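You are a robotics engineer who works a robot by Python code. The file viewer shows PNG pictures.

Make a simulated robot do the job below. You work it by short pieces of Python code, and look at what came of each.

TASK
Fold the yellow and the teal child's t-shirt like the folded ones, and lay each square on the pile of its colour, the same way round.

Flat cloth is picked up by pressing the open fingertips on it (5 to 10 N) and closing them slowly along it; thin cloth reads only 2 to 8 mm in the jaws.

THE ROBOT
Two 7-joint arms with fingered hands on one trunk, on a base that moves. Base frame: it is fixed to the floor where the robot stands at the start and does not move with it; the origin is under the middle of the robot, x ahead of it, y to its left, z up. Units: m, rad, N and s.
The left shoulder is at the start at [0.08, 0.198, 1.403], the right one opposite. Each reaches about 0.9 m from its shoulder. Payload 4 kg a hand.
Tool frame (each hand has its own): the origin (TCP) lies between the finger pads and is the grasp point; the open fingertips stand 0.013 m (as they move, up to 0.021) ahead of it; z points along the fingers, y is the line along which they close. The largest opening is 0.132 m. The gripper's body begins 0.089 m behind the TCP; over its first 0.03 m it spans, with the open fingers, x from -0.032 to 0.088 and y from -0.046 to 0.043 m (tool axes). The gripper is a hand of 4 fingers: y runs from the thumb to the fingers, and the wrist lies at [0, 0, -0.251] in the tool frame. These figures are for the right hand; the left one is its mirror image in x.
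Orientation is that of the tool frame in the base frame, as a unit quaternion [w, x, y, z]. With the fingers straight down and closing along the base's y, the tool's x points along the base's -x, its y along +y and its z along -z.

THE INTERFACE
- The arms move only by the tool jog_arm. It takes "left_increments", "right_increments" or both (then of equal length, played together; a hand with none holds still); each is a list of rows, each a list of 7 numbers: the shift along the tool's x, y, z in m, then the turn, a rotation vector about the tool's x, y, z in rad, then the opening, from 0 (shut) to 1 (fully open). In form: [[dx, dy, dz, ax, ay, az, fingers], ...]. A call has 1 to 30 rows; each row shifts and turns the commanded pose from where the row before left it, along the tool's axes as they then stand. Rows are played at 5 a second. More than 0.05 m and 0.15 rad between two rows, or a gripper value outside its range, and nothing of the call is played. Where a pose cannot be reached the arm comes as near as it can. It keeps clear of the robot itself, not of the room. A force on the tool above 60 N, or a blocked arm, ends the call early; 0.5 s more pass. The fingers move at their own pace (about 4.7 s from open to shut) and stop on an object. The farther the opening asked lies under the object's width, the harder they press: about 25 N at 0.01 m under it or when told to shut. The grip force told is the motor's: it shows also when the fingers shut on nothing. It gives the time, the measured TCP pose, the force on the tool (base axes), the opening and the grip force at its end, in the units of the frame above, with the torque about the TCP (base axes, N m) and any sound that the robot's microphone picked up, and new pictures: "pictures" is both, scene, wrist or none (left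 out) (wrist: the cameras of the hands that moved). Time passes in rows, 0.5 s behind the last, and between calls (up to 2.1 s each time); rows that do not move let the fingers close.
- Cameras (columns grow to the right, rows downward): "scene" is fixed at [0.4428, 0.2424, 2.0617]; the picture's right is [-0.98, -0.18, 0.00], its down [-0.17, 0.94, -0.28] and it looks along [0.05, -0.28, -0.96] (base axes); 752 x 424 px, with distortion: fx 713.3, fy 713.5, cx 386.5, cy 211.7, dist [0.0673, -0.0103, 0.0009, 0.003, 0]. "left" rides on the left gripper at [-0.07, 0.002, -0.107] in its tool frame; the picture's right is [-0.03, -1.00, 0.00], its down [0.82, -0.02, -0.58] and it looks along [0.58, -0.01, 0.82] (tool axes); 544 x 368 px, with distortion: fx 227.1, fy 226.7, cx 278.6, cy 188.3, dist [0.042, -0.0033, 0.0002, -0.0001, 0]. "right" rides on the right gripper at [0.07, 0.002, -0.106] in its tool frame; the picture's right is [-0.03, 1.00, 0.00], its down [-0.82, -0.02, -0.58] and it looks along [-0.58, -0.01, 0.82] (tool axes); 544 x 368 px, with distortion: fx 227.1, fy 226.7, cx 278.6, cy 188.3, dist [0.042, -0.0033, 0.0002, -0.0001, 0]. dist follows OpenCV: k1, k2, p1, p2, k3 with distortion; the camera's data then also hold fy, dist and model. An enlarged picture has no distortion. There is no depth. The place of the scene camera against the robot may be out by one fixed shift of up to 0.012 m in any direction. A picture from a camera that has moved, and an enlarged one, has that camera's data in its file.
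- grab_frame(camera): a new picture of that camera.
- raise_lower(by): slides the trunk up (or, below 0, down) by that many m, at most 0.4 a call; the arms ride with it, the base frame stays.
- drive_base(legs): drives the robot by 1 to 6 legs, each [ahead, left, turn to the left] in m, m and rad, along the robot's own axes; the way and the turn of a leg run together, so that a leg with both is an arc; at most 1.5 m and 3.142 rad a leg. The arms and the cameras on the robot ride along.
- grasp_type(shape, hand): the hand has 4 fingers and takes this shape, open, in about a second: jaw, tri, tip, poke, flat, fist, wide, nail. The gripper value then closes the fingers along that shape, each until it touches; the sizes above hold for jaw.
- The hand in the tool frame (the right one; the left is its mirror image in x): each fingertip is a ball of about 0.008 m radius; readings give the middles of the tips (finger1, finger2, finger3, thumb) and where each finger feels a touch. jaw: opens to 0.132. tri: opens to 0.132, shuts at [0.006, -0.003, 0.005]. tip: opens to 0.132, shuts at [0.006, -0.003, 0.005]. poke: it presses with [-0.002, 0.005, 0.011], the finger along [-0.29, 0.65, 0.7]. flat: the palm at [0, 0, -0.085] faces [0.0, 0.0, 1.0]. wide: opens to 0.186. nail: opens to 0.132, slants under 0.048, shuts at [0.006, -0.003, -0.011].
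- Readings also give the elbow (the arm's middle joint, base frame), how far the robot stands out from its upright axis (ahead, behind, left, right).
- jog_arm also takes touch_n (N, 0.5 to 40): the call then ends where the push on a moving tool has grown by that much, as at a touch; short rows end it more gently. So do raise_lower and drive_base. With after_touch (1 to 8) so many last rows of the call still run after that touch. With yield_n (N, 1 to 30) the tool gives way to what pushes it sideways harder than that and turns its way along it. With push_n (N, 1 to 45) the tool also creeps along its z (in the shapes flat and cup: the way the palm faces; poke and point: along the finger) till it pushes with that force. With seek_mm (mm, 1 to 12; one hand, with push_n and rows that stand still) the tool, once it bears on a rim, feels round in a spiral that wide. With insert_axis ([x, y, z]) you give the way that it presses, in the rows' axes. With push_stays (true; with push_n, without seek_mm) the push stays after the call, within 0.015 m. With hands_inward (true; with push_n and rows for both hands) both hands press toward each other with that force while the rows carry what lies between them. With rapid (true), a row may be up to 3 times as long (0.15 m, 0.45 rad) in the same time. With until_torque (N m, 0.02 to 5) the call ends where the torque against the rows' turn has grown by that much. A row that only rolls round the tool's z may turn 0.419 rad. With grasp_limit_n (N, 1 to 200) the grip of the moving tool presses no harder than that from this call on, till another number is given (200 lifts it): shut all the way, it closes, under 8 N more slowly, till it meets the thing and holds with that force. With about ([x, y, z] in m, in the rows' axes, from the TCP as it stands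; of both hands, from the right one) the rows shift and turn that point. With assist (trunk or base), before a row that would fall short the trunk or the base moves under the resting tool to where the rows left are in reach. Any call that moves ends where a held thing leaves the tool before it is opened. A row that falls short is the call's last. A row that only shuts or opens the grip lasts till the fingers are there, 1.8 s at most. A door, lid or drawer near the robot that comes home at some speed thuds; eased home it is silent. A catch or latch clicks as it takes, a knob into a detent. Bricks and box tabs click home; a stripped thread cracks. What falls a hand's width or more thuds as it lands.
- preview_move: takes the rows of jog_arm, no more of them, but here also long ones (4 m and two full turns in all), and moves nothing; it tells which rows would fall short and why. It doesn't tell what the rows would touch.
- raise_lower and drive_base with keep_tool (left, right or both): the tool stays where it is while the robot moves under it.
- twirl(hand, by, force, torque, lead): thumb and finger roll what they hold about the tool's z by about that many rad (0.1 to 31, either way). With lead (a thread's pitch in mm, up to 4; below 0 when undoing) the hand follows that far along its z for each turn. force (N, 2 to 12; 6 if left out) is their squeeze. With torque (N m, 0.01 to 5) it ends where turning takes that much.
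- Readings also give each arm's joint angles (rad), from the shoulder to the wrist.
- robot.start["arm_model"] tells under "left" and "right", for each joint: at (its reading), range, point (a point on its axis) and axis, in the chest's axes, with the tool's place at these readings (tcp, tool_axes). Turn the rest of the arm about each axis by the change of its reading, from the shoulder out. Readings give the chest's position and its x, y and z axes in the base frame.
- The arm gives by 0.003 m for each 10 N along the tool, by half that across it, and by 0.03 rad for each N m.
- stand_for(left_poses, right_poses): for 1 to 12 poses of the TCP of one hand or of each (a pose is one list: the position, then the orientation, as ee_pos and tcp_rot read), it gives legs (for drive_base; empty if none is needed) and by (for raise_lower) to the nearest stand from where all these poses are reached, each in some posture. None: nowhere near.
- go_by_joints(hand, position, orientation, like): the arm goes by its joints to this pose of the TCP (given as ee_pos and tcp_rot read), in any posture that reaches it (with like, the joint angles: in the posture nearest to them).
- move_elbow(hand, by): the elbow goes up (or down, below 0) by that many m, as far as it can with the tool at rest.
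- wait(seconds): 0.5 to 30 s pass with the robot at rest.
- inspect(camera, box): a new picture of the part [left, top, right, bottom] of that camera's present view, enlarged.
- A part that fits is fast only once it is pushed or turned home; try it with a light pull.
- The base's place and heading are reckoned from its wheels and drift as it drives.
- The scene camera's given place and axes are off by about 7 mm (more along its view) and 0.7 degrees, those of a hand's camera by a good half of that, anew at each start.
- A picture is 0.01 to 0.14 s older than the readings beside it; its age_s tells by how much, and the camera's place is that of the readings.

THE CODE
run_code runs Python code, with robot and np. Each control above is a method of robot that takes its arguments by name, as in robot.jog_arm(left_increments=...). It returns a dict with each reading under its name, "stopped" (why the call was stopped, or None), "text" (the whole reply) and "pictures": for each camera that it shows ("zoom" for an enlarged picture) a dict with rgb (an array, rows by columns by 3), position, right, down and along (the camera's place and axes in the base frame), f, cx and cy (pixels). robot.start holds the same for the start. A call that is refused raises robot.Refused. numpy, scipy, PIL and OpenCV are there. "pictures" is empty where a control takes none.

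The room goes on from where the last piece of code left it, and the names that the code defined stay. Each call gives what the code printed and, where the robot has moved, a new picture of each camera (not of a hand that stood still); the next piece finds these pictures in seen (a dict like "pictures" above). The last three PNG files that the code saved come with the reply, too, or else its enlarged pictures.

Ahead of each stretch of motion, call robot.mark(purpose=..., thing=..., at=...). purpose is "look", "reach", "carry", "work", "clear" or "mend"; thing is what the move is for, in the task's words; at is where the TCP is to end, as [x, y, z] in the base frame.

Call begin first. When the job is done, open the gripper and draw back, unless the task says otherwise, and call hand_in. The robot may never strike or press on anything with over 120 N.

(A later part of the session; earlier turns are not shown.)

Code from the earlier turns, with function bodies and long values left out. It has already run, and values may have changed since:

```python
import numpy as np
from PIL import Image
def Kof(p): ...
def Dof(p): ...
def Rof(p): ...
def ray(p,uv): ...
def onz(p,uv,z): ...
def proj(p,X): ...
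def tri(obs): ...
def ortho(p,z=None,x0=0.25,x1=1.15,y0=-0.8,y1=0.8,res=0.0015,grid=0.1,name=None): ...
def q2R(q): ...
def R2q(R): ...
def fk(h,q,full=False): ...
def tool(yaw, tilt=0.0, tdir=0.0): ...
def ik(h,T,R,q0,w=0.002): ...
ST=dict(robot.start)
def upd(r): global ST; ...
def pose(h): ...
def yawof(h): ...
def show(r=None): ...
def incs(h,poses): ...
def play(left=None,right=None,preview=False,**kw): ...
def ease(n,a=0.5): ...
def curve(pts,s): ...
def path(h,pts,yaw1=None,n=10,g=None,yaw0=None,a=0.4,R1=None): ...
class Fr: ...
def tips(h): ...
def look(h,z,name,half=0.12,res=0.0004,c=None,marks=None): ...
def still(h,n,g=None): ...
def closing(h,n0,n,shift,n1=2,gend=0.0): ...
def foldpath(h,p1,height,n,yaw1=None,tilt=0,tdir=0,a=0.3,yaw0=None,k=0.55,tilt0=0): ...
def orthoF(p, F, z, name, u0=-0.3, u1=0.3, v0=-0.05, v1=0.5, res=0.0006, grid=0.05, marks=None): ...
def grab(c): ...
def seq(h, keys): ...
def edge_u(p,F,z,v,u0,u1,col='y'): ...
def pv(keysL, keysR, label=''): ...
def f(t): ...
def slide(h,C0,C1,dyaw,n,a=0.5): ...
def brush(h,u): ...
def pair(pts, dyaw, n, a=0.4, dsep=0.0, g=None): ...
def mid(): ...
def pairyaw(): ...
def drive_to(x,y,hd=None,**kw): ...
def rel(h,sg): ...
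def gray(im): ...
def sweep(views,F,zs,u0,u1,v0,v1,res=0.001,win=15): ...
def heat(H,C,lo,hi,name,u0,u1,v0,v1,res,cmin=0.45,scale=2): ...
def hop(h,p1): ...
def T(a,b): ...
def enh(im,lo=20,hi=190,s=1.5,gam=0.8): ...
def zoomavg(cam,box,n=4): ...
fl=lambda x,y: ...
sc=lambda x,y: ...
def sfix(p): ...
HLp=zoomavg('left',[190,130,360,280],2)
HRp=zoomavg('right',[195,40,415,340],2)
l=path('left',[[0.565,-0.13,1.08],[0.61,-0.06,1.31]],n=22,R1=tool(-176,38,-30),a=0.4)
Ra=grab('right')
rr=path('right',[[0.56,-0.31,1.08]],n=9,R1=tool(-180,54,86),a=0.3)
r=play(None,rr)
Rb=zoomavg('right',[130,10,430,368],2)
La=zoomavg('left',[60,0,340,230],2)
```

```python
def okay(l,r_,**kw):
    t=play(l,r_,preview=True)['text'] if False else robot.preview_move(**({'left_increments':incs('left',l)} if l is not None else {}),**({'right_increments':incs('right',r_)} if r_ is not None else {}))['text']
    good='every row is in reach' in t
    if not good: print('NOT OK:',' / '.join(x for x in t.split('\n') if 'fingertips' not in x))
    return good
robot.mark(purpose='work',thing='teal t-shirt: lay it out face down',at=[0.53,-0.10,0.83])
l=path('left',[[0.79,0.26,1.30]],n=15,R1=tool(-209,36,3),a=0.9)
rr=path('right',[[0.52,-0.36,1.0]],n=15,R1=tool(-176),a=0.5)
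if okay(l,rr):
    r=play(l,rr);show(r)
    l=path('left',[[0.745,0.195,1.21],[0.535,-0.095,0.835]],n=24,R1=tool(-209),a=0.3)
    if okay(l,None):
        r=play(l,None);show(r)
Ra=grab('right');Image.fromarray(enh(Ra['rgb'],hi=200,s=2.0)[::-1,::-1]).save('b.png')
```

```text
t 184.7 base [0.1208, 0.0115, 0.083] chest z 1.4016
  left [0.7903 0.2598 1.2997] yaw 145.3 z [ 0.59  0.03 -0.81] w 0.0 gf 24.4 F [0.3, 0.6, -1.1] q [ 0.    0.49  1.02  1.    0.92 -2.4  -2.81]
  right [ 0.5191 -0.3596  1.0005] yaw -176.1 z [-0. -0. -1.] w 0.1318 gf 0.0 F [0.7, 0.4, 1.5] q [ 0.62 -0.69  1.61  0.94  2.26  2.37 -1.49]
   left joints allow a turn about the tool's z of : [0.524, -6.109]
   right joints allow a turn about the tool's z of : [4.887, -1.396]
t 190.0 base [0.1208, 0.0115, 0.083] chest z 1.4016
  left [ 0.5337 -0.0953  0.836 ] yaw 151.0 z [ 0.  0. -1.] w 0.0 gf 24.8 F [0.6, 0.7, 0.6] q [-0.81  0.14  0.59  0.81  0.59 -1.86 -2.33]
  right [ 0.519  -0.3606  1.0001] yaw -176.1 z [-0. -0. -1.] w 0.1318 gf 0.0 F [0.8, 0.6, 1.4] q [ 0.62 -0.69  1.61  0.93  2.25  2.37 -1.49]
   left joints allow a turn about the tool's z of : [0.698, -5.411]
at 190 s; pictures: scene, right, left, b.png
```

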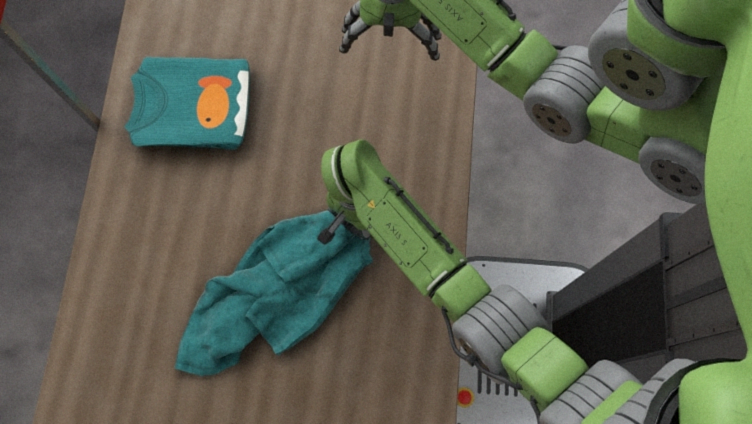

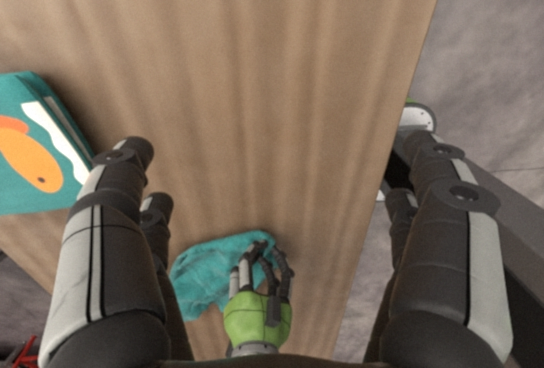

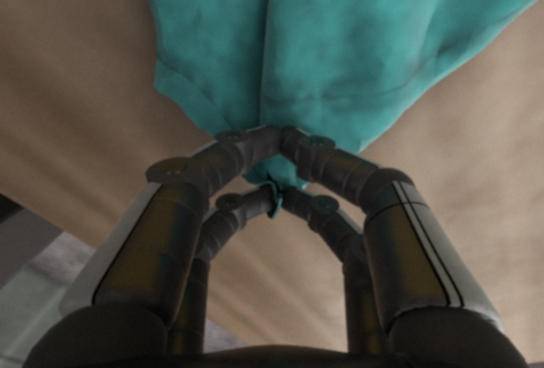

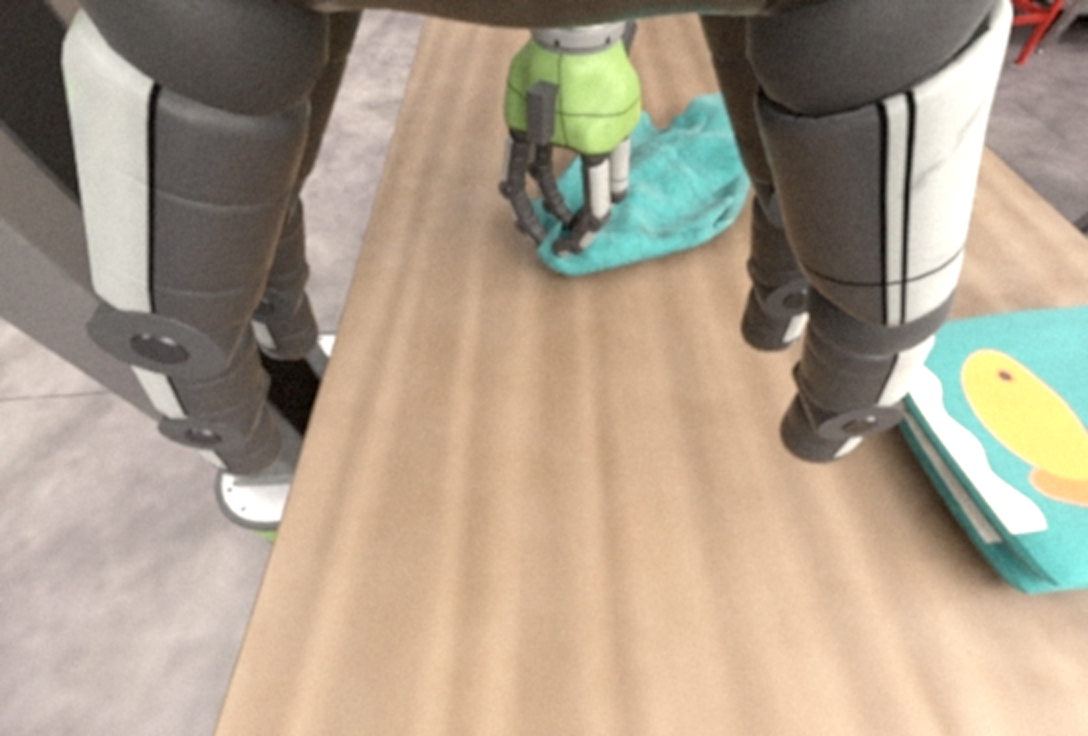

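```python
robot.mark(purpose='clear',thing='teal t-shirt: let go of the collar',at=[0.47,0.12,1.0])
p0=pose('left')[0]
l=seq('left',[(2,p0+[0,0,-0.008],None,0),(4,None,None,0.3),(3,p0+[0,0.005,0.06],None,0.5),(8,[0.47,0.13,1.0],tool(-195),1.0)])
if okay(l,None):
    r=play(l,None);show(r)
Sa=zoomavg('scene',[165,190,405,385],3)
Image.fromarray(enh(Sa['rgb'],hi=150,s=2.0)).save('a.png')
La=zoomavg('left',[120,0,460,330],2)
Image.fromarray(enh(La['rgb'],hi=140,s=2.2)[::-1,::-1]).save('b.png')
```

```text
t 195.2 base [0.1208, 0.0115, 0.083] chest z 1.4049
  left [0.4714 0.1319 0.9984] yaw 164.9 z [-0.01 -0.01 -1.  ] w 0.1318 gf 0.1 F [0.1, 0.9, 0.0] q [-0.35 -0.78  1.36  1.39  1.07 -2.59 -2.07]
  right [ 0.5191 -0.3596  1.0007] yaw -176.1 z [-0. -0. -1.] w 0.1318 gf 0.0 F [-0.4, -0.1, 0.9] q [ 0.62 -0.67  1.57  0.96  2.24  2.38 -1.5 ]
   left joints allow a turn about the tool's z of : [1.047, -5.236]
at 195 s; pictures: scene, left, a.png, b.png
```

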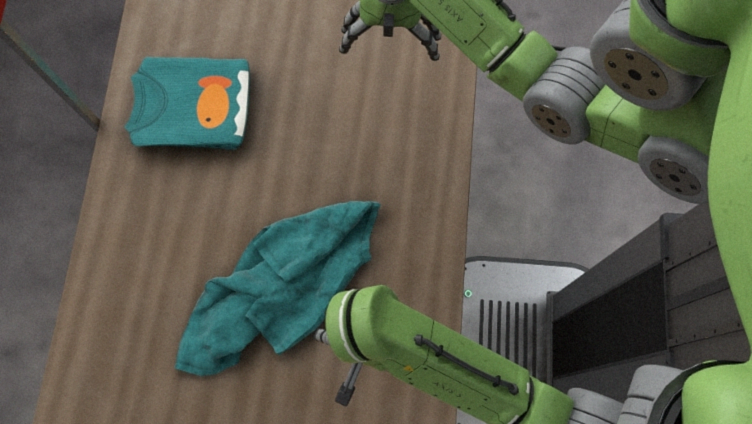

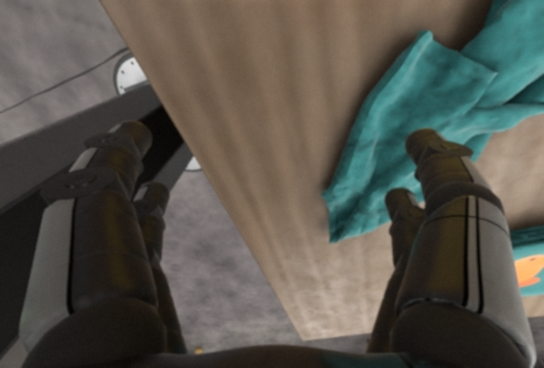

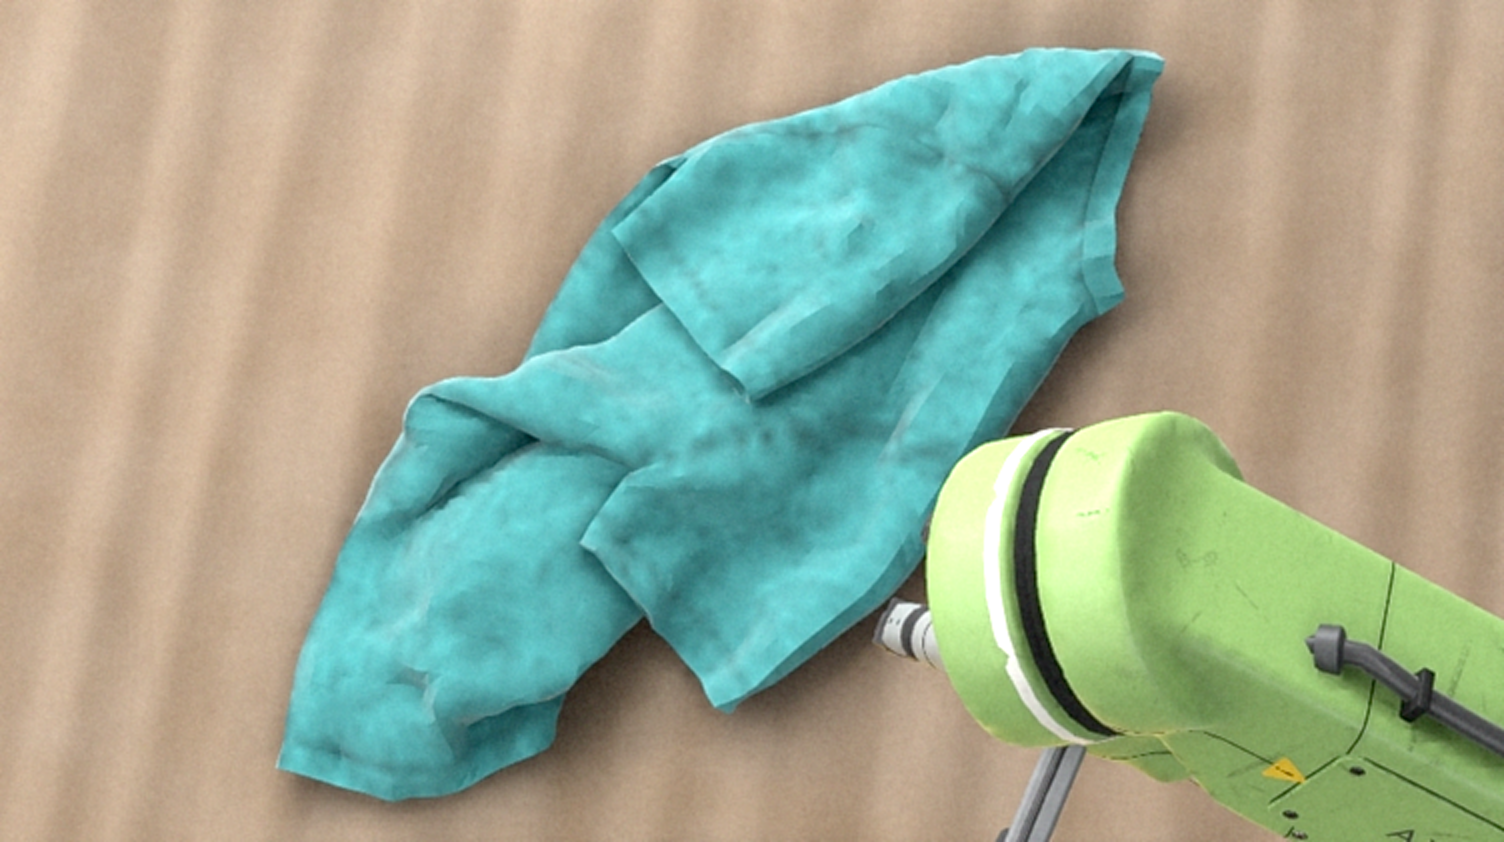

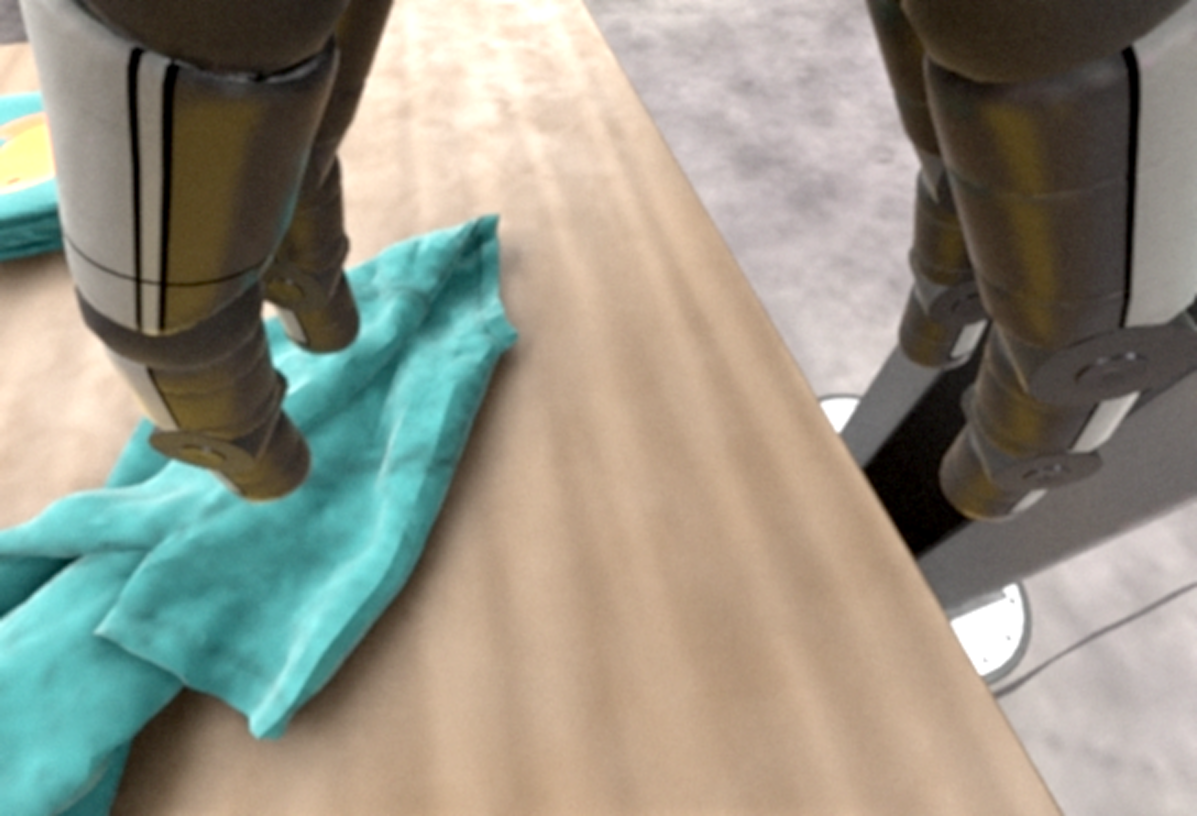

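```python
Sf=sfix(Sa);s2=lambda x,y:(x/2-0.25,y/2-0.25)
for nm,a,b in [('neck A',(498,215),(1163,60)),('neck B',(517,337),(1124,297)),('B sleeve tip',(265,738),(725,712)),('B cuff low',(97,633),(582,543)),('A shoulder',(428,297),(1005,200))]:
    print(nm,tri([(La,fl(*a)),(Sf,s2(*b))]))
for nm,p,z in [('B shoulder',(985,440),0.812),('A shoulder',(1005,200),0.83),('A sleeve tip',(752,400),0.835),('A cuff low',(613,232),0.83),('hem corner',(280,768),0.805)]:
    print(nm,onz(Sf,[s2(*p)],z)[0])
ortho(Sf,z=0.815,name='a.png',x0=0.42,x1=0.92,y0=-0.2,y1=0.25,res=0.0005,grid=0.05)
im=np.array(Image.open('a.png'));Image.fromarray(enh(im,hi=170,s=1.0)).save('a.png')
```

```text
neck A (array([ 0.498 , -0.1304,  0.8294]), [np.float64(0.001635653055651437), np.float64(0.0016356530556516397)])
neck B (array([ 0.4981, -0.032 ,  0.8116]), [np.float64(0.003396275208255529), np.float64(0.003396275208255469)])
B sleeve tip (array([0.6122, 0.1638, 0.8545]), [np.float64(0.0017576748508600212), np.float64(0.0017576748508600624)])
B cuff low (array([0.6816, 0.1108, 0.854 ]), [np.float64(0.0013541477366625873), np.float64(0.0013541477366626267)])
A shoulder (array([ 0.5494, -0.0578,  0.8352]), [np.float64(0.0006984376082326672), np.float64(0.0006984376082327023)])
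B shoulder [0.5394 0.0371 0.812 ]
A shoulder [ 0.5493 -0.0592  0.83  ]
A sleeve tip [0.6326 0.0417 0.835 ]
A cuff low [ 0.7048 -0.017   0.83  ]
hem corner [0.7903 0.2157 0.805 ]
at 195 s; pictures: a.png
```

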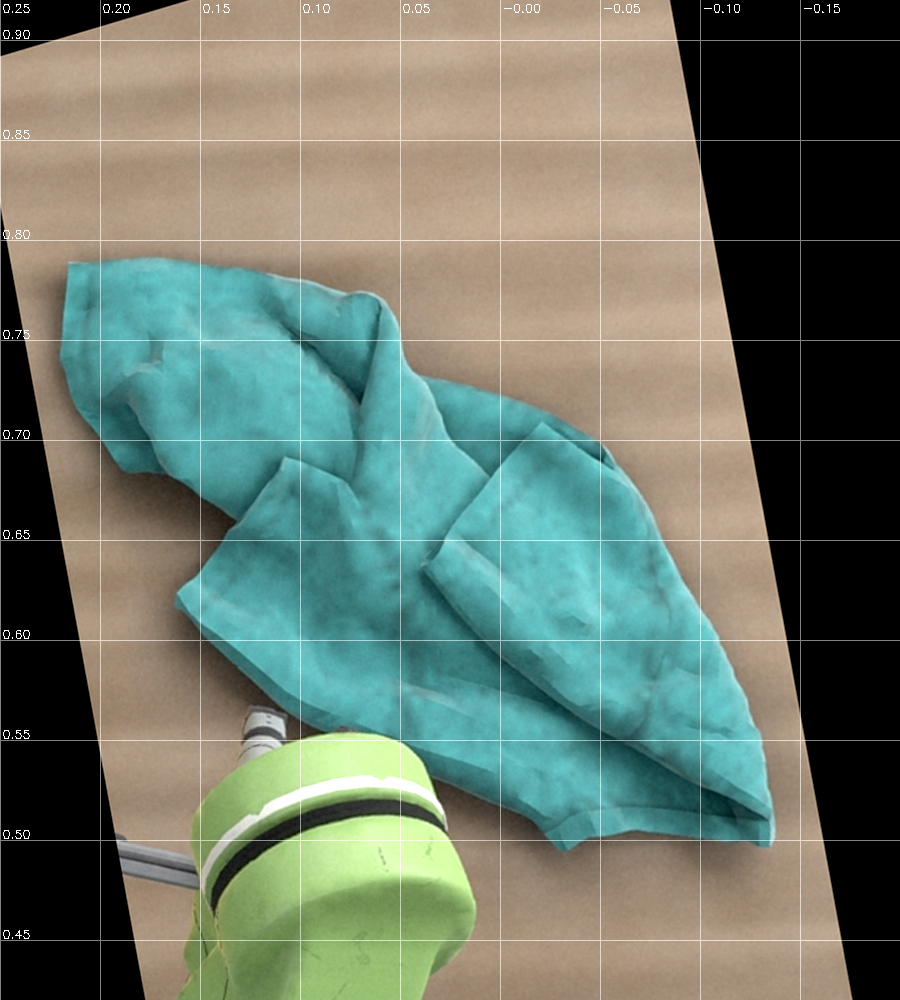

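```python
robot.mark(purpose='reach',thing='teal t-shirt: both shoulders',at=[0.562,-0.055,0.835])
rr=path('right',[[0.55,-0.12,0.96],[0.560,-0.058,0.895]],yaw1=-215,n=16,g=0.32,a=0.6)
l=path('left',[[0.555,0.115,0.93]],yaw1=-203,yaw0=-195,n=16,g=0.32,a=0.6)
if okay(l,rr):
    r=play(l,rr);show(r)
Ra=zoomavg('right',[150,30,410,290],2);La=zoomavg('left',[150,30,410,330],2)
Image.fromarray(enh(Ra['rgb'],hi=190,s=2.2)[::-1,::-1]).save('a.png');Image.fromarray(enh(La['rgb'],hi=130,s=2.2)[::-1,::-1]).save('b.png')
```

```text
STOPPED: stopped in row 7 (right hand): the arm was blocked (arm near the robot's body); the commanded pose is now the measured one
t 197.0 base [0.1208, 0.0115, 0.083] chest z 1.3988
  left [0.4951 0.1264 0.9796] yaw 162.8 z [ 0.  0. -1.] w 0.0491 gf 3.2 F [-0.1, 1.9, 0.7] q [-0.36 -0.65  1.29  1.31  1.01 -2.54 -2.15]
  right [ 0.5304 -0.2643  0.9957] yaw 172.9 z [-0.   -0.01 -1.  ] w 0.0488 gf 2.7 F [0.1, -0.2, 1.1] q [ 0.34 -0.74  1.49  1.17  2.17  2.48 -1.1 ]
   left joints allow a turn about the tool's z of : [1.047, -5.236]
   right joints allow a turn about the tool's z of : [4.363, 0.0]
   stops so far : 1
   stopped in row 7 (right hand) : the arm was blocked (arm near the robot's body); the commanded pose is now the measured one
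at 197 s; pictures: scene, right, left, a.png, b.png
```

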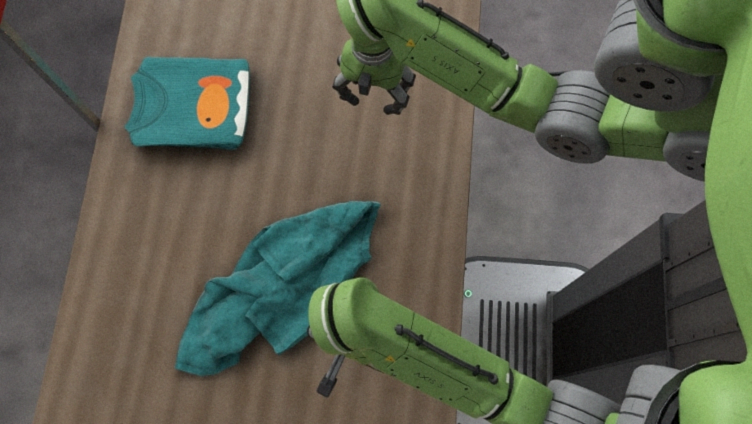

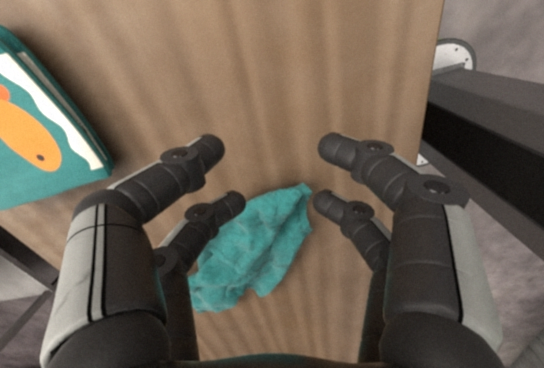

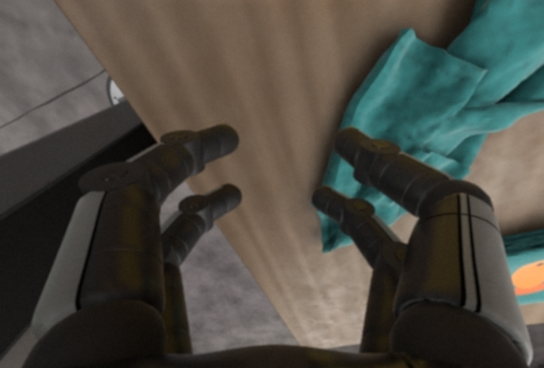

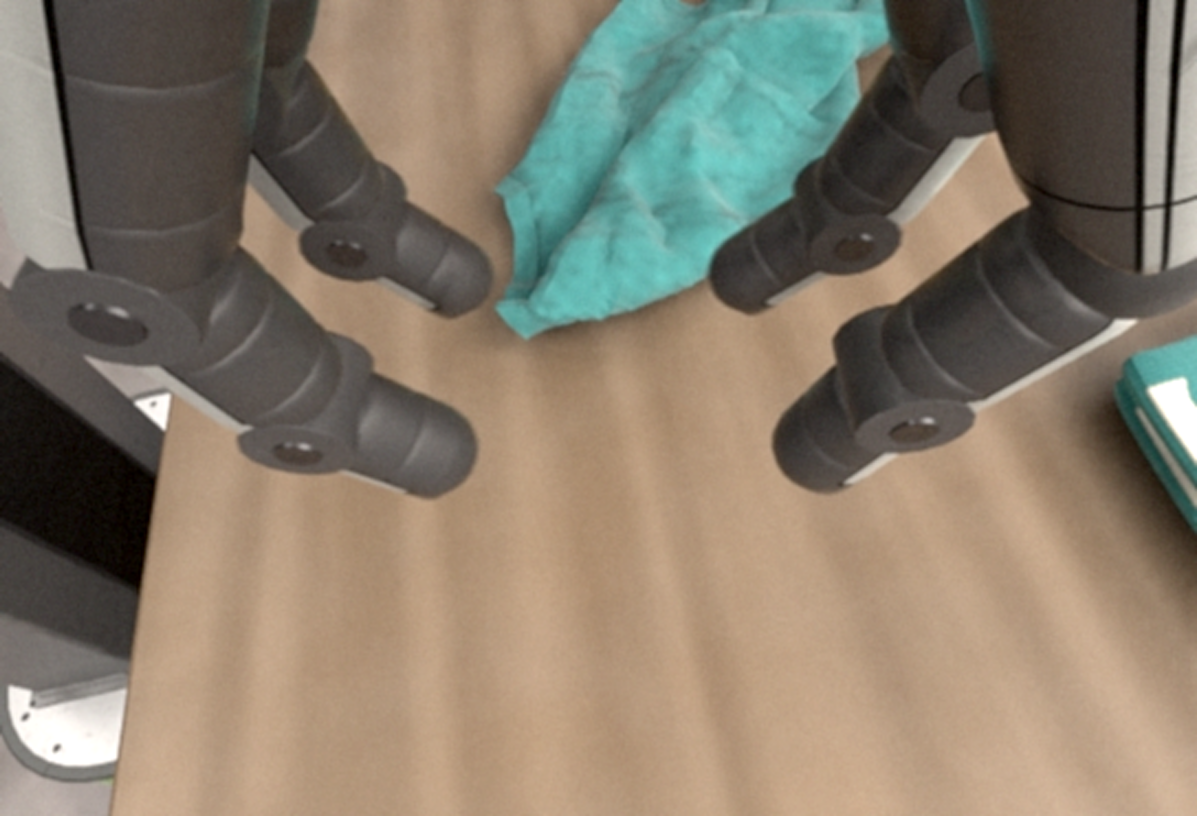

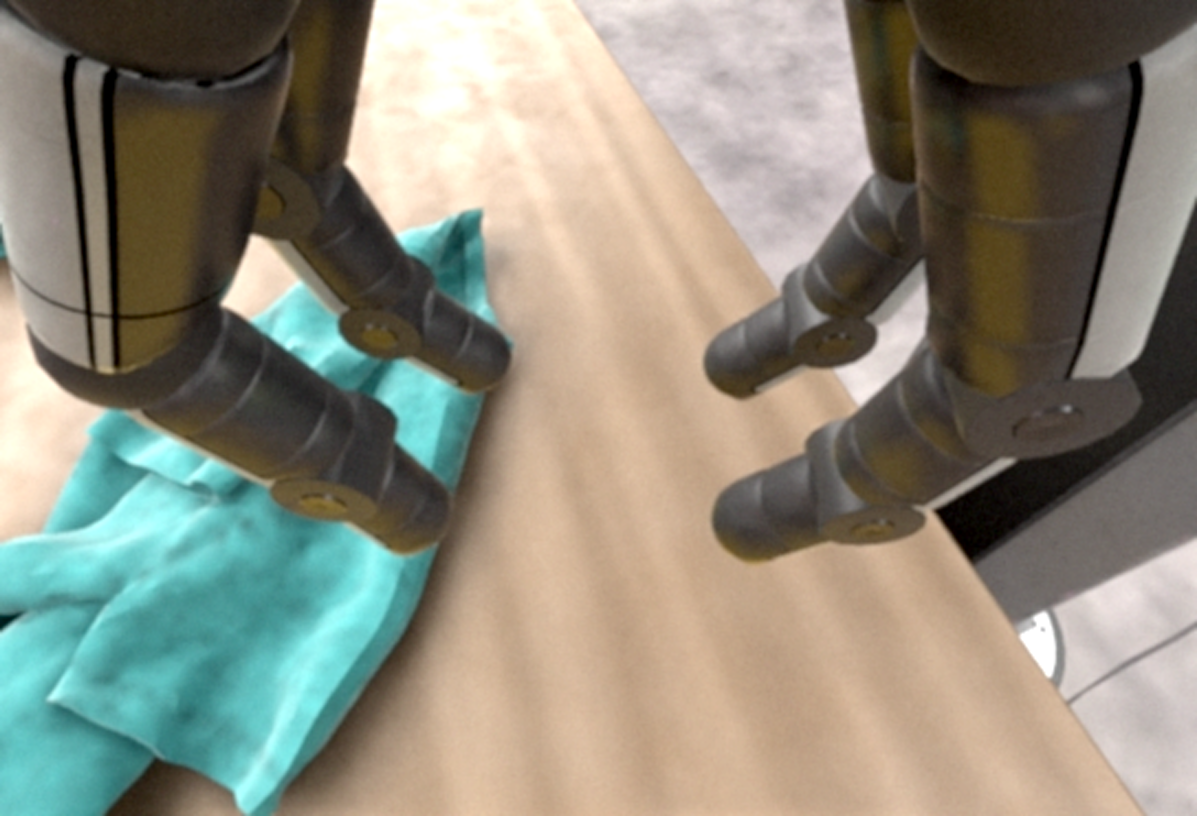

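```python
for q in ([0.62,-0.67,1.57,0.96,2.24,2.38,-1.5],ST['right_joint angles'],[-0.461,-1.096,1.613,1.543,1.847,2.859,0.737]):
    T_,R_,pts_=fk('right',q,True);print(np.round(q,2),'j3',pts_[2],'j4',pts_[3],'wrist',pts_[5])
print(ST['right_elbow'],ST['right_force'],ST['right_torque'])
rr=path('right',[[0.555,-0.14,0.955],[0.560,-0.058,0.895]],yaw1=-215,yaw0=yawof('right')-360,n=12,g=0.32,a=0.6)
l=path('left',[[0.555,0.115,0.93]],yaw1=-203,yaw0=yawof('left')-360,n=12,g=0.32,a=0.6)
print(okay(l,rr))
r=robot.inspect(camera='scene',box=[480,0,752,220])
```

```text
[ 0.62 -0.67  1.57  0.96  2.24  2.38 -1.5 ] j3 [-0.0055 -0.137  -0.1315] j4 [ 0.1198 -0.2265 -0.2076] wrist [ 0.3661 -0.4024 -0.155 ]
[ 0.34 -0.74  1.49  1.17  2.17  2.48 -1.1 ] j3 [-0.028  -0.1597 -0.1233] j4 [ 0.1047 -0.2066 -0.2217] wrist [ 0.3867 -0.3064 -0.1517]
[-0.46 -1.1   1.61  1.54  1.85  2.86  0.74] j3 [-0.0545 -0.2641 -0.0767] j4 [ 0.048  -0.2132 -0.2048] wrist [ 0.3043 -0.0859 -0.0931]
[0.24, -0.186, 1.177] [0.1, -0.2, 1.1] [0.02, 0.05, -0.12]
True
at 197 s; pictures: scene, 300_zoom.png
```

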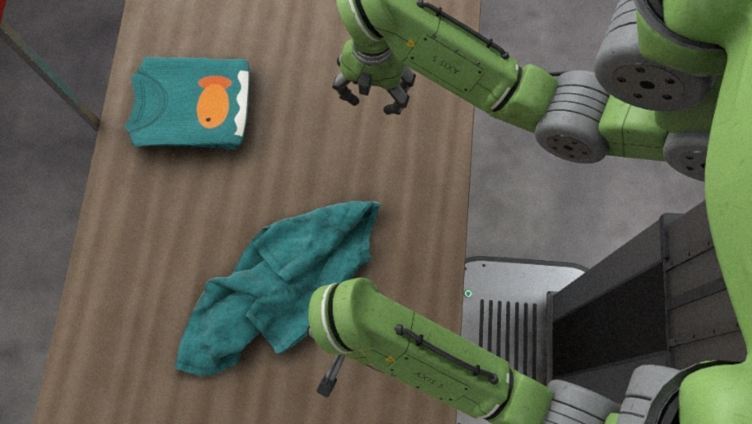

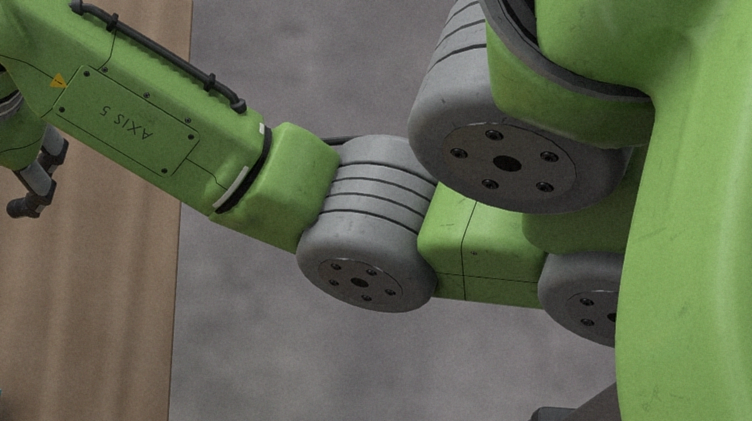

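```python
rr=path('right',[[0.575,-0.21,0.965],[0.57,-0.11,0.925],[0.560,-0.058,0.895]],yaw1=-215,yaw0=yawof('right')-360,n=13,g=0.32,a=0.6)
l=path('left',[[0.555,0.115,0.93]],yaw1=-203,yaw0=yawof('left')-360,n=13,g=0.32,a=0.6)
if okay(l,rr):
    r=play(l,rr);show(r)
Ra=zoomavg('right',[150,30,410,290],2);La=zoomavg('left',[150,30,410,330],2)
Image.fromarray(enh(Ra['rgb'],hi=190,s=2.2)[::-1,::-1]).save('a.png');Image.fromarray(enh(La['rgb'],hi=130,s=2.2)[::-1,::-1]).save('b.png')
```

```text
t 200.7 base [0.1208, 0.0115, 0.083] chest z 1.3988
  left [0.555  0.1155 0.929 ] yaw 157.2 z [-0.   -0.01 -1.  ] w 0.0421 gf 0.0 F [0.2, 1.6, 1.0] q [-0.34 -0.32  1.01  1.16  0.87 -2.34 -2.41]
  right [ 0.5608 -0.0585  0.8942] yaw 145.4 z [-0. -0. -1.] w 0.0421 gf 0.2 F [-1.1, 0.5, 0.4] q [-0.26 -0.35  0.89  1.24  2.34  2.24  0.14]
   left joints allow a turn about the tool's z of : [0.698, -5.585]
   right joints allow a turn about the tool's z of : [2.967, -3.316]
   stops so far : 1
at 201 s; pictures: scene, right, left, a.png, b.png
```

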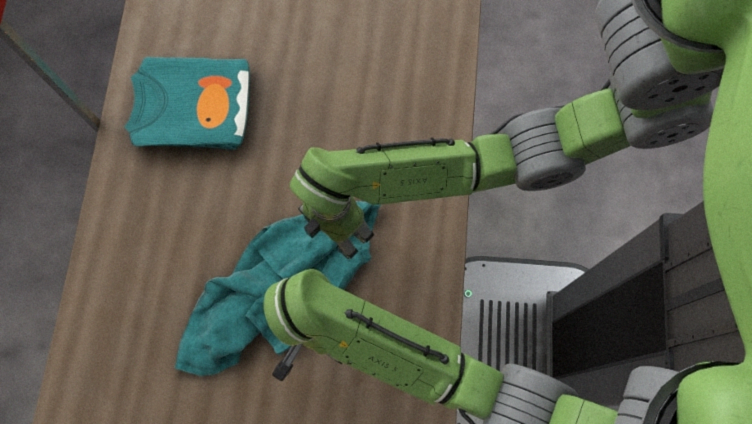

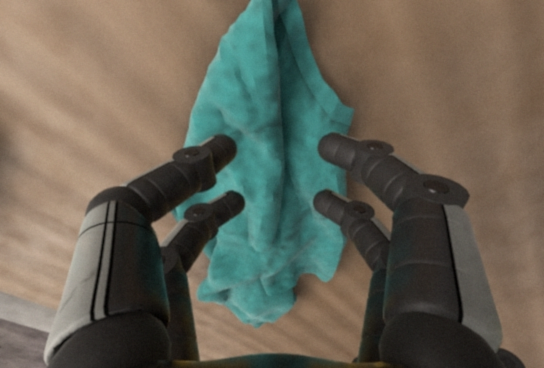

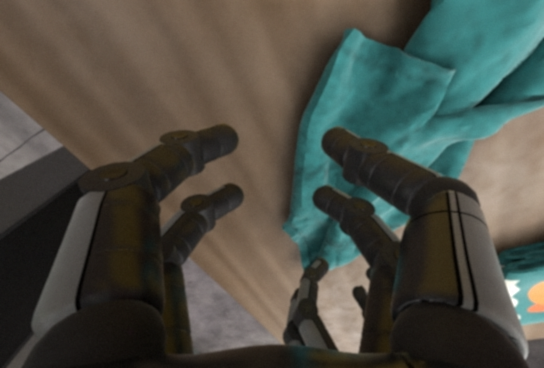

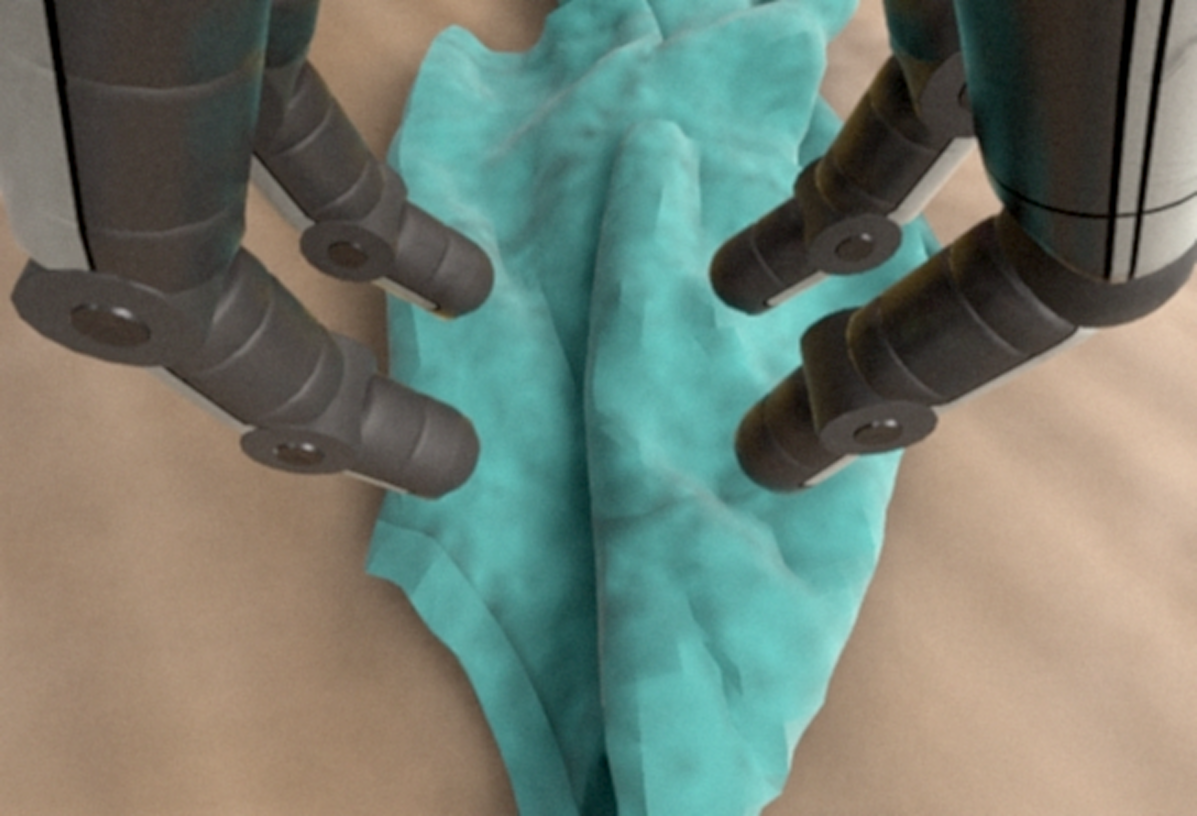

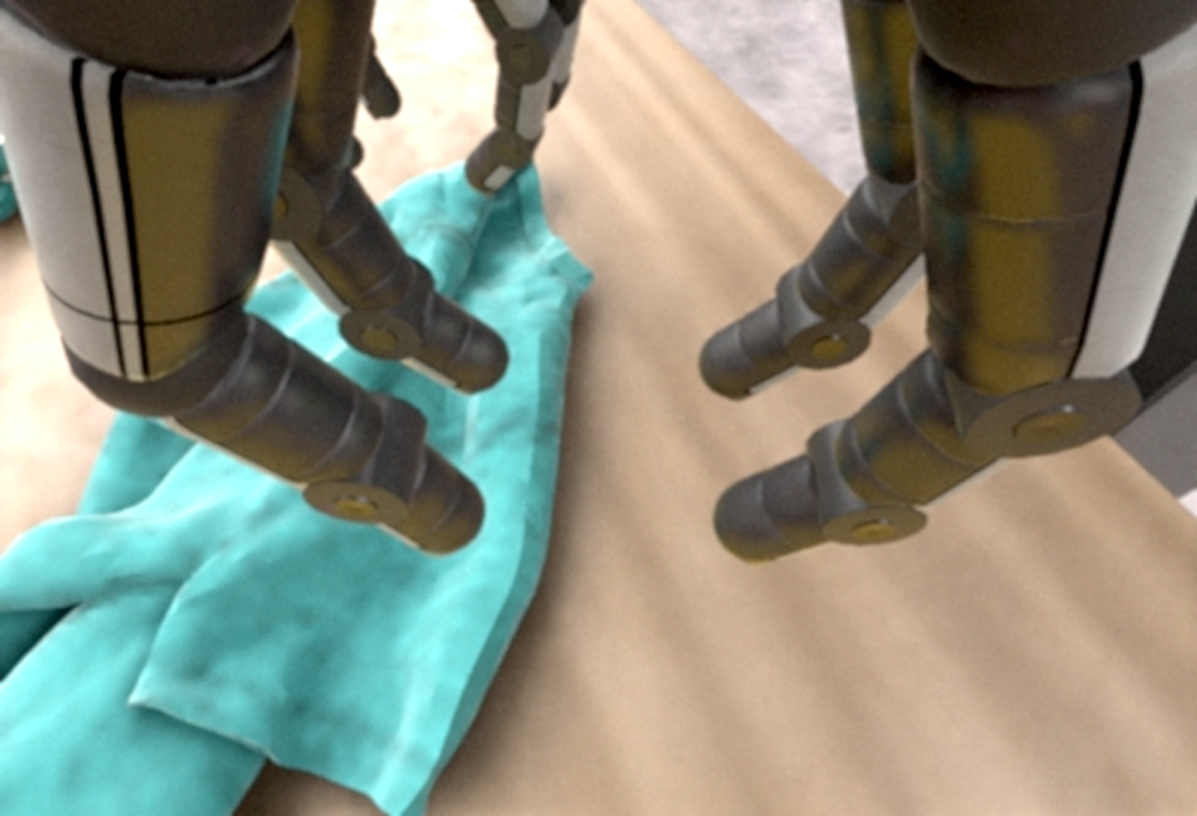

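```python
print('A shoulder seam',tri([(Ra,fl(597,520)),(Sf,s2(1007,198))]),tri([(Ra,fl(597,520)),(La,fl(470,232))]))
print('neck B',tri([(Ra,fl(367,570)),(La,fl(594,273))]),tri([(Ra,fl(367,570)),(Sf,s2(1124,297))]))
print('A sleeve tip',tri([(Ra,fl(650,122)),(Sf,s2(740,385))]))
W=Fr([0,0],0)
H,C=sweep([Ra,Sf],W,np.arange(0.80,0.885,0.001),0.48,0.64,-0.13,0.10,res=0.001,win=14)
heat(H,C,0.80,0.87,'a.png',0,0,0,0,0.001,cmin=0.35,scale=4)
orthoF(Sf,W,0.83,'b.png',0.48,0.64,-0.13,0.10,res=0.00025,grid=0.02,marks=tips('right'))
```

```text
A shoulder seam (array([ 0.5525, -0.0623,  0.8239]), [np.float64(0.003242535466443079), np.float64(0.0032425354664428847)]) (array([ 0.5535, -0.0647,  0.831 ]), [np.float64(0.0007872449308716098), np.float64(0.0007872449308715002)])
neck B (array([ 0.5014, -0.0347,  0.8118]), [np.float64(0.001541151255948569), np.float64(0.0015411512559485605)]) (array([ 0.4987, -0.0327,  0.8041]), [np.float64(0.0036315351142037463), np.float64(0.0036315351142038104)])
A sleeve tip (array([0.6424, 0.0347, 0.8392]), [np.float64(0.005019031459310931), np.float64(0.005019031459311018)])
at 201 s; pictures: a.png, b.png
```

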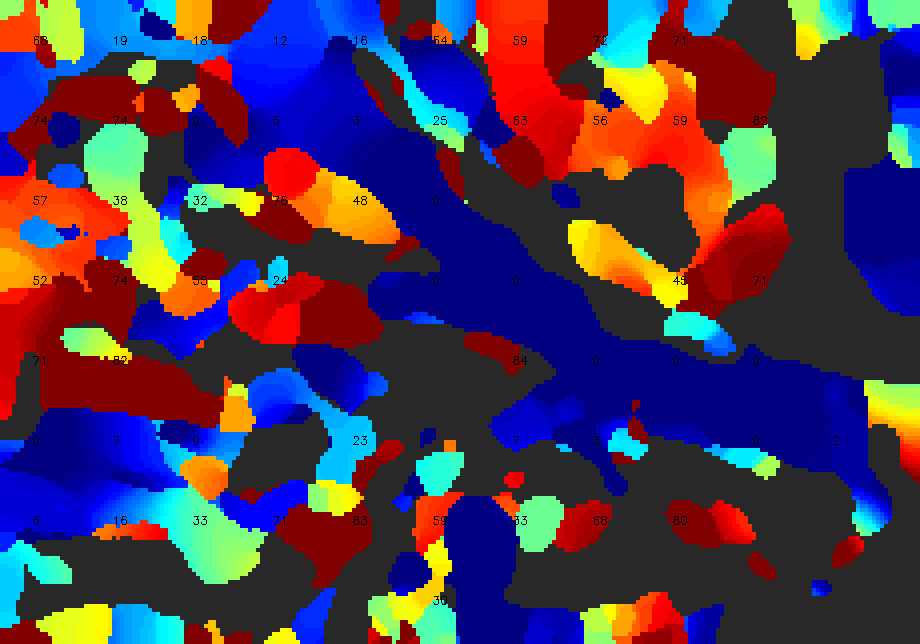

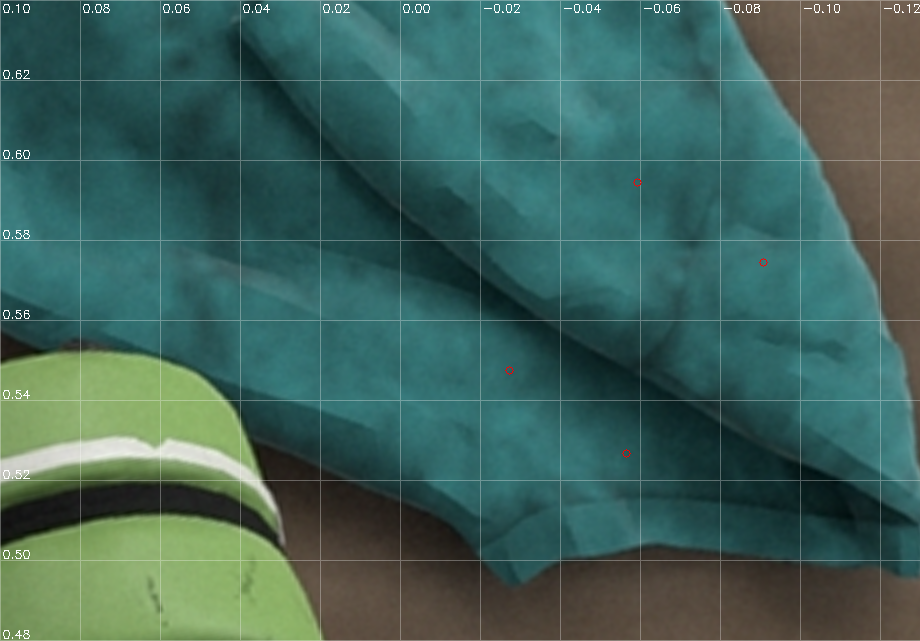

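```python
pr=np.array([0.5655,-0.056,0.826])
robot.mark(purpose='reach',thing='teal t-shirt: right shoulder',at=list(map(float,pr)))
rr=path('right',[pr],yaw1=-215,yaw0=yawof('right')-360,n=6,a=0.7)
r=play(None,rr);show(r)
Ra=zoomavg('right',[170,70,390,270],2);La=zoomavg('left',[250,180,400,330],2)
Image.fromarray(enh(Ra['rgb'],hi=170,s=2.0)[::-1,::-1]).save('a.png');Image.fromarray(enh(La['rgb'],hi=130,s=2.0)[::-1,::-1]).save('b.png')
```

```text
t 202.2 base [0.1208, 0.0115, 0.083] chest z 1.3988
  left [0.5549 0.1155 0.929 ] yaw 157.2 z [-0.   -0.01 -1.  ] w 0.0421 gf 0.0 F [0.2, 1.5, 0.8] q [-0.34 -0.32  1.01  1.16  0.87 -2.34 -2.41]
  right [ 0.5657 -0.0559  0.8265] yaw 144.9 z [ 0.  0. -1.] w 0.0421 gf 0.1 F [-0.4, 1.4, 0.2] q [-0.26 -0.25  0.69  1.18  2.49  1.98  0.3 ]
   right joints allow a turn about the tool's z of : [2.618, -3.316]
   stops so far : 1
at 202 s; pictures: scene, right, a.png, b.png
```

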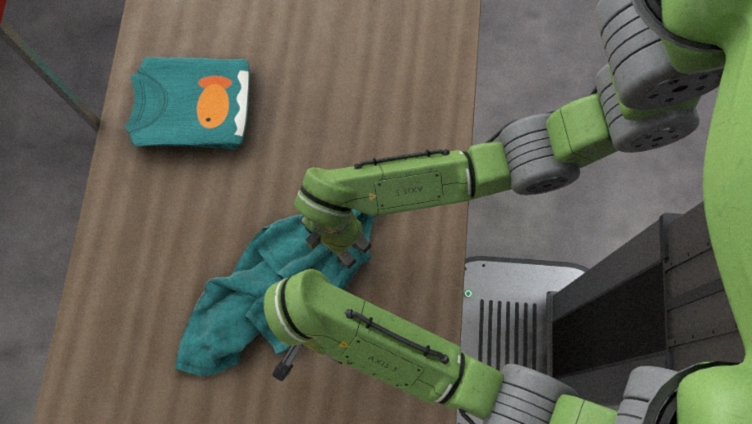

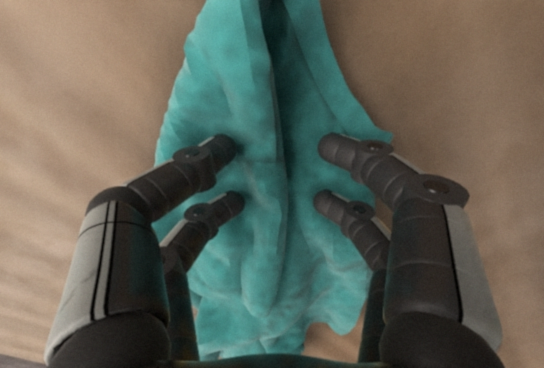

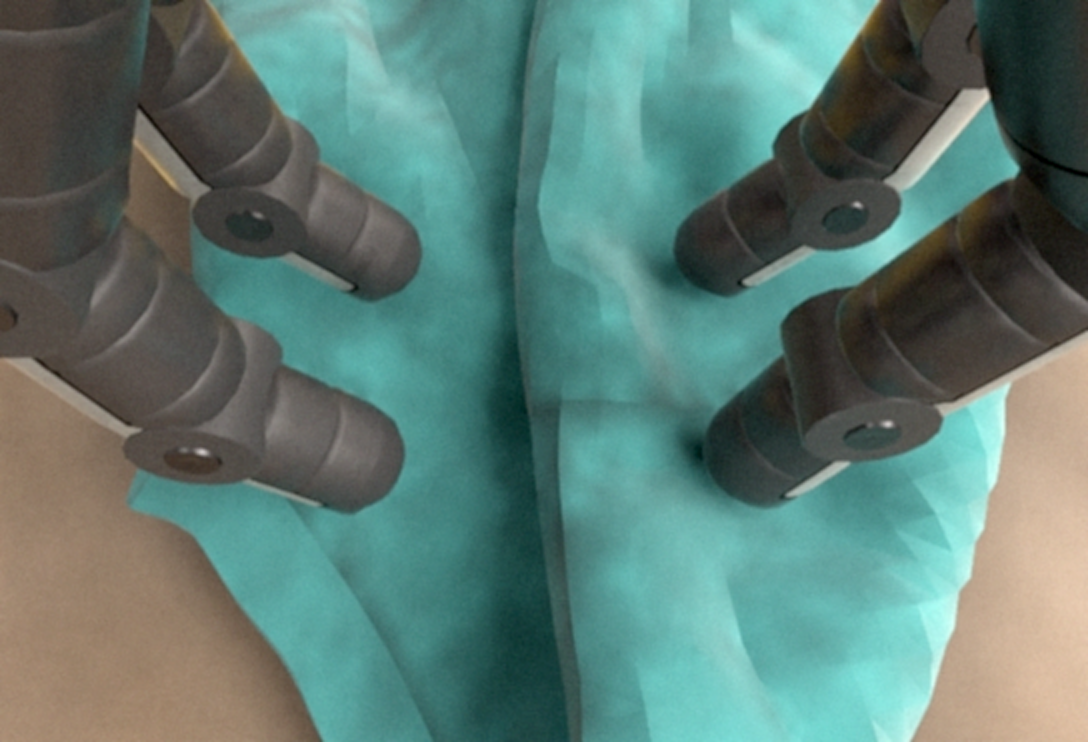

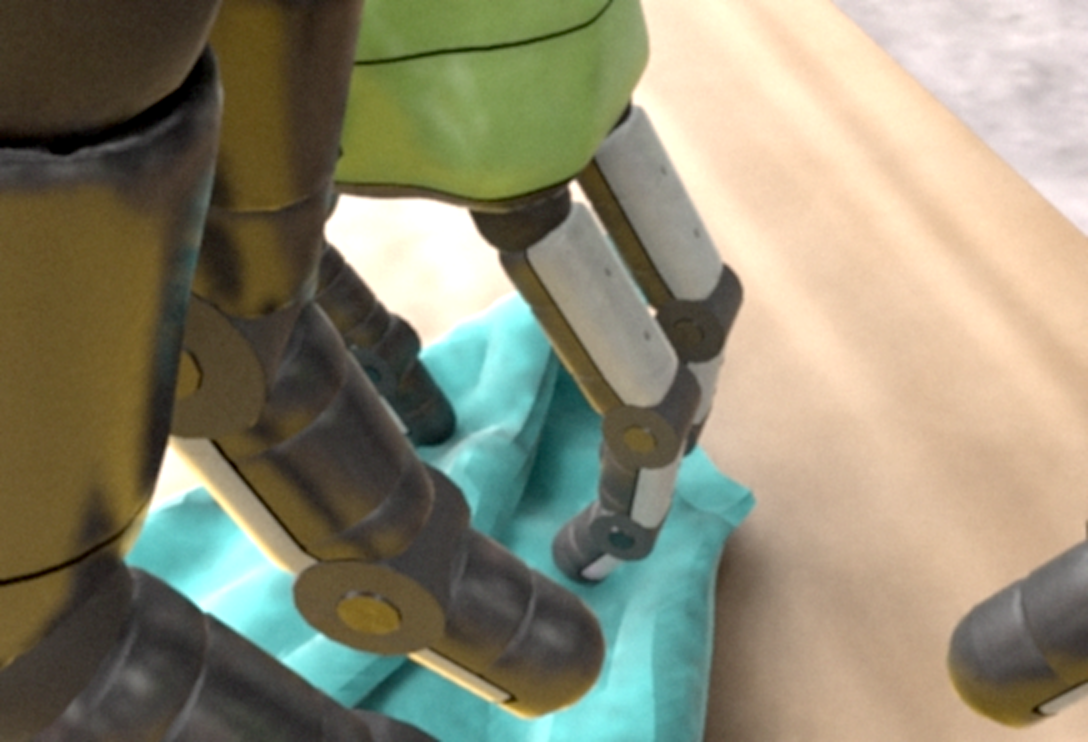

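```python
p0,R0_=pose('right');p0=p0+[0,0,-0.003]
rr=[(p0,R0_,0.32)]+[(p0,R0_,0.32*(1-i/9)) for i in range(1,10)]+[(p0,R0_,0)]*2
r=play(None,rr);show(r);print(ST['right_fingertips'])
robot.mark(purpose='work',thing='teal t-shirt: open out the right shoulder',at=[0.585,-0.13,0.885])
rr=path('right',[[0.568,-0.075,0.865],[0.578,-0.125,0.885]],yaw1=-205,yaw0=yawof('right')-360,n=7,g=0)
r=play(None,rr);show(r)
La=zoomavg('left',[230,120,430,340],2)
Image.fromarray(enh(La['rgb'],hi=130,s=2.0)[::-1,::-1]).save('b.png')
```

```text
t 204.8 base [0.1208, 0.0115, 0.083] chest z 1.3988
  left [0.555  0.1155 0.9291] yaw 157.2 z [-0.   -0.01 -1.  ] w 0.0421 gf 0.1 F [0.3, 1.4, 0.8] q [-0.34 -0.32  1.01  1.16  0.87 -2.34 -2.41]
  right [ 0.5654 -0.0561  0.824 ] yaw 144.9 z [ 0.  0. -1.] w 0.0121 gf 25.3 F [0.0, 1.5, 0.8] q [-0.26 -0.24  0.68  1.18  2.5   1.96  0.31]
   left_mean force : [0.19, 1.41, 0.85]
   right_mean force : [-0.1, 1.55, 0.66]
   right joints allow a turn about the tool's z of : [2.618, -3.316]
   stops so far : 1
[[0.0181, 0.0069, 0.0022], [-0.0174, 0.0081, 0.0016], [-0.0179, -0.0085, 0.0014], [0.0197, -0.0088, 0.0023]]
t 206.7 base [0.1208, 0.0115, 0.083] chest z 1.3988
  left [0.5551 0.1152 0.9294] yaw 157.2 z [-0.   -0.01 -1.  ] w 0.0421 gf 0.1 F [0.3, 1.4, 1.0] q [-0.34 -0.32  1.01  1.16  0.87 -2.34 -2.41]
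  right [ 0.5772 -0.1254  0.8845] yaw 154.8 z [-0.  0. -1.] w 0.0121 gf 24.8 F [-1.2, 1.2, 0.1] q [-0.06 -0.35  0.89  1.23  2.37  2.19 -0.18]
   right joints allow a turn about the tool's z of : [3.316, -2.967]
   stops so far : 1
at 207 s; pictures: scene, right, b.png
```

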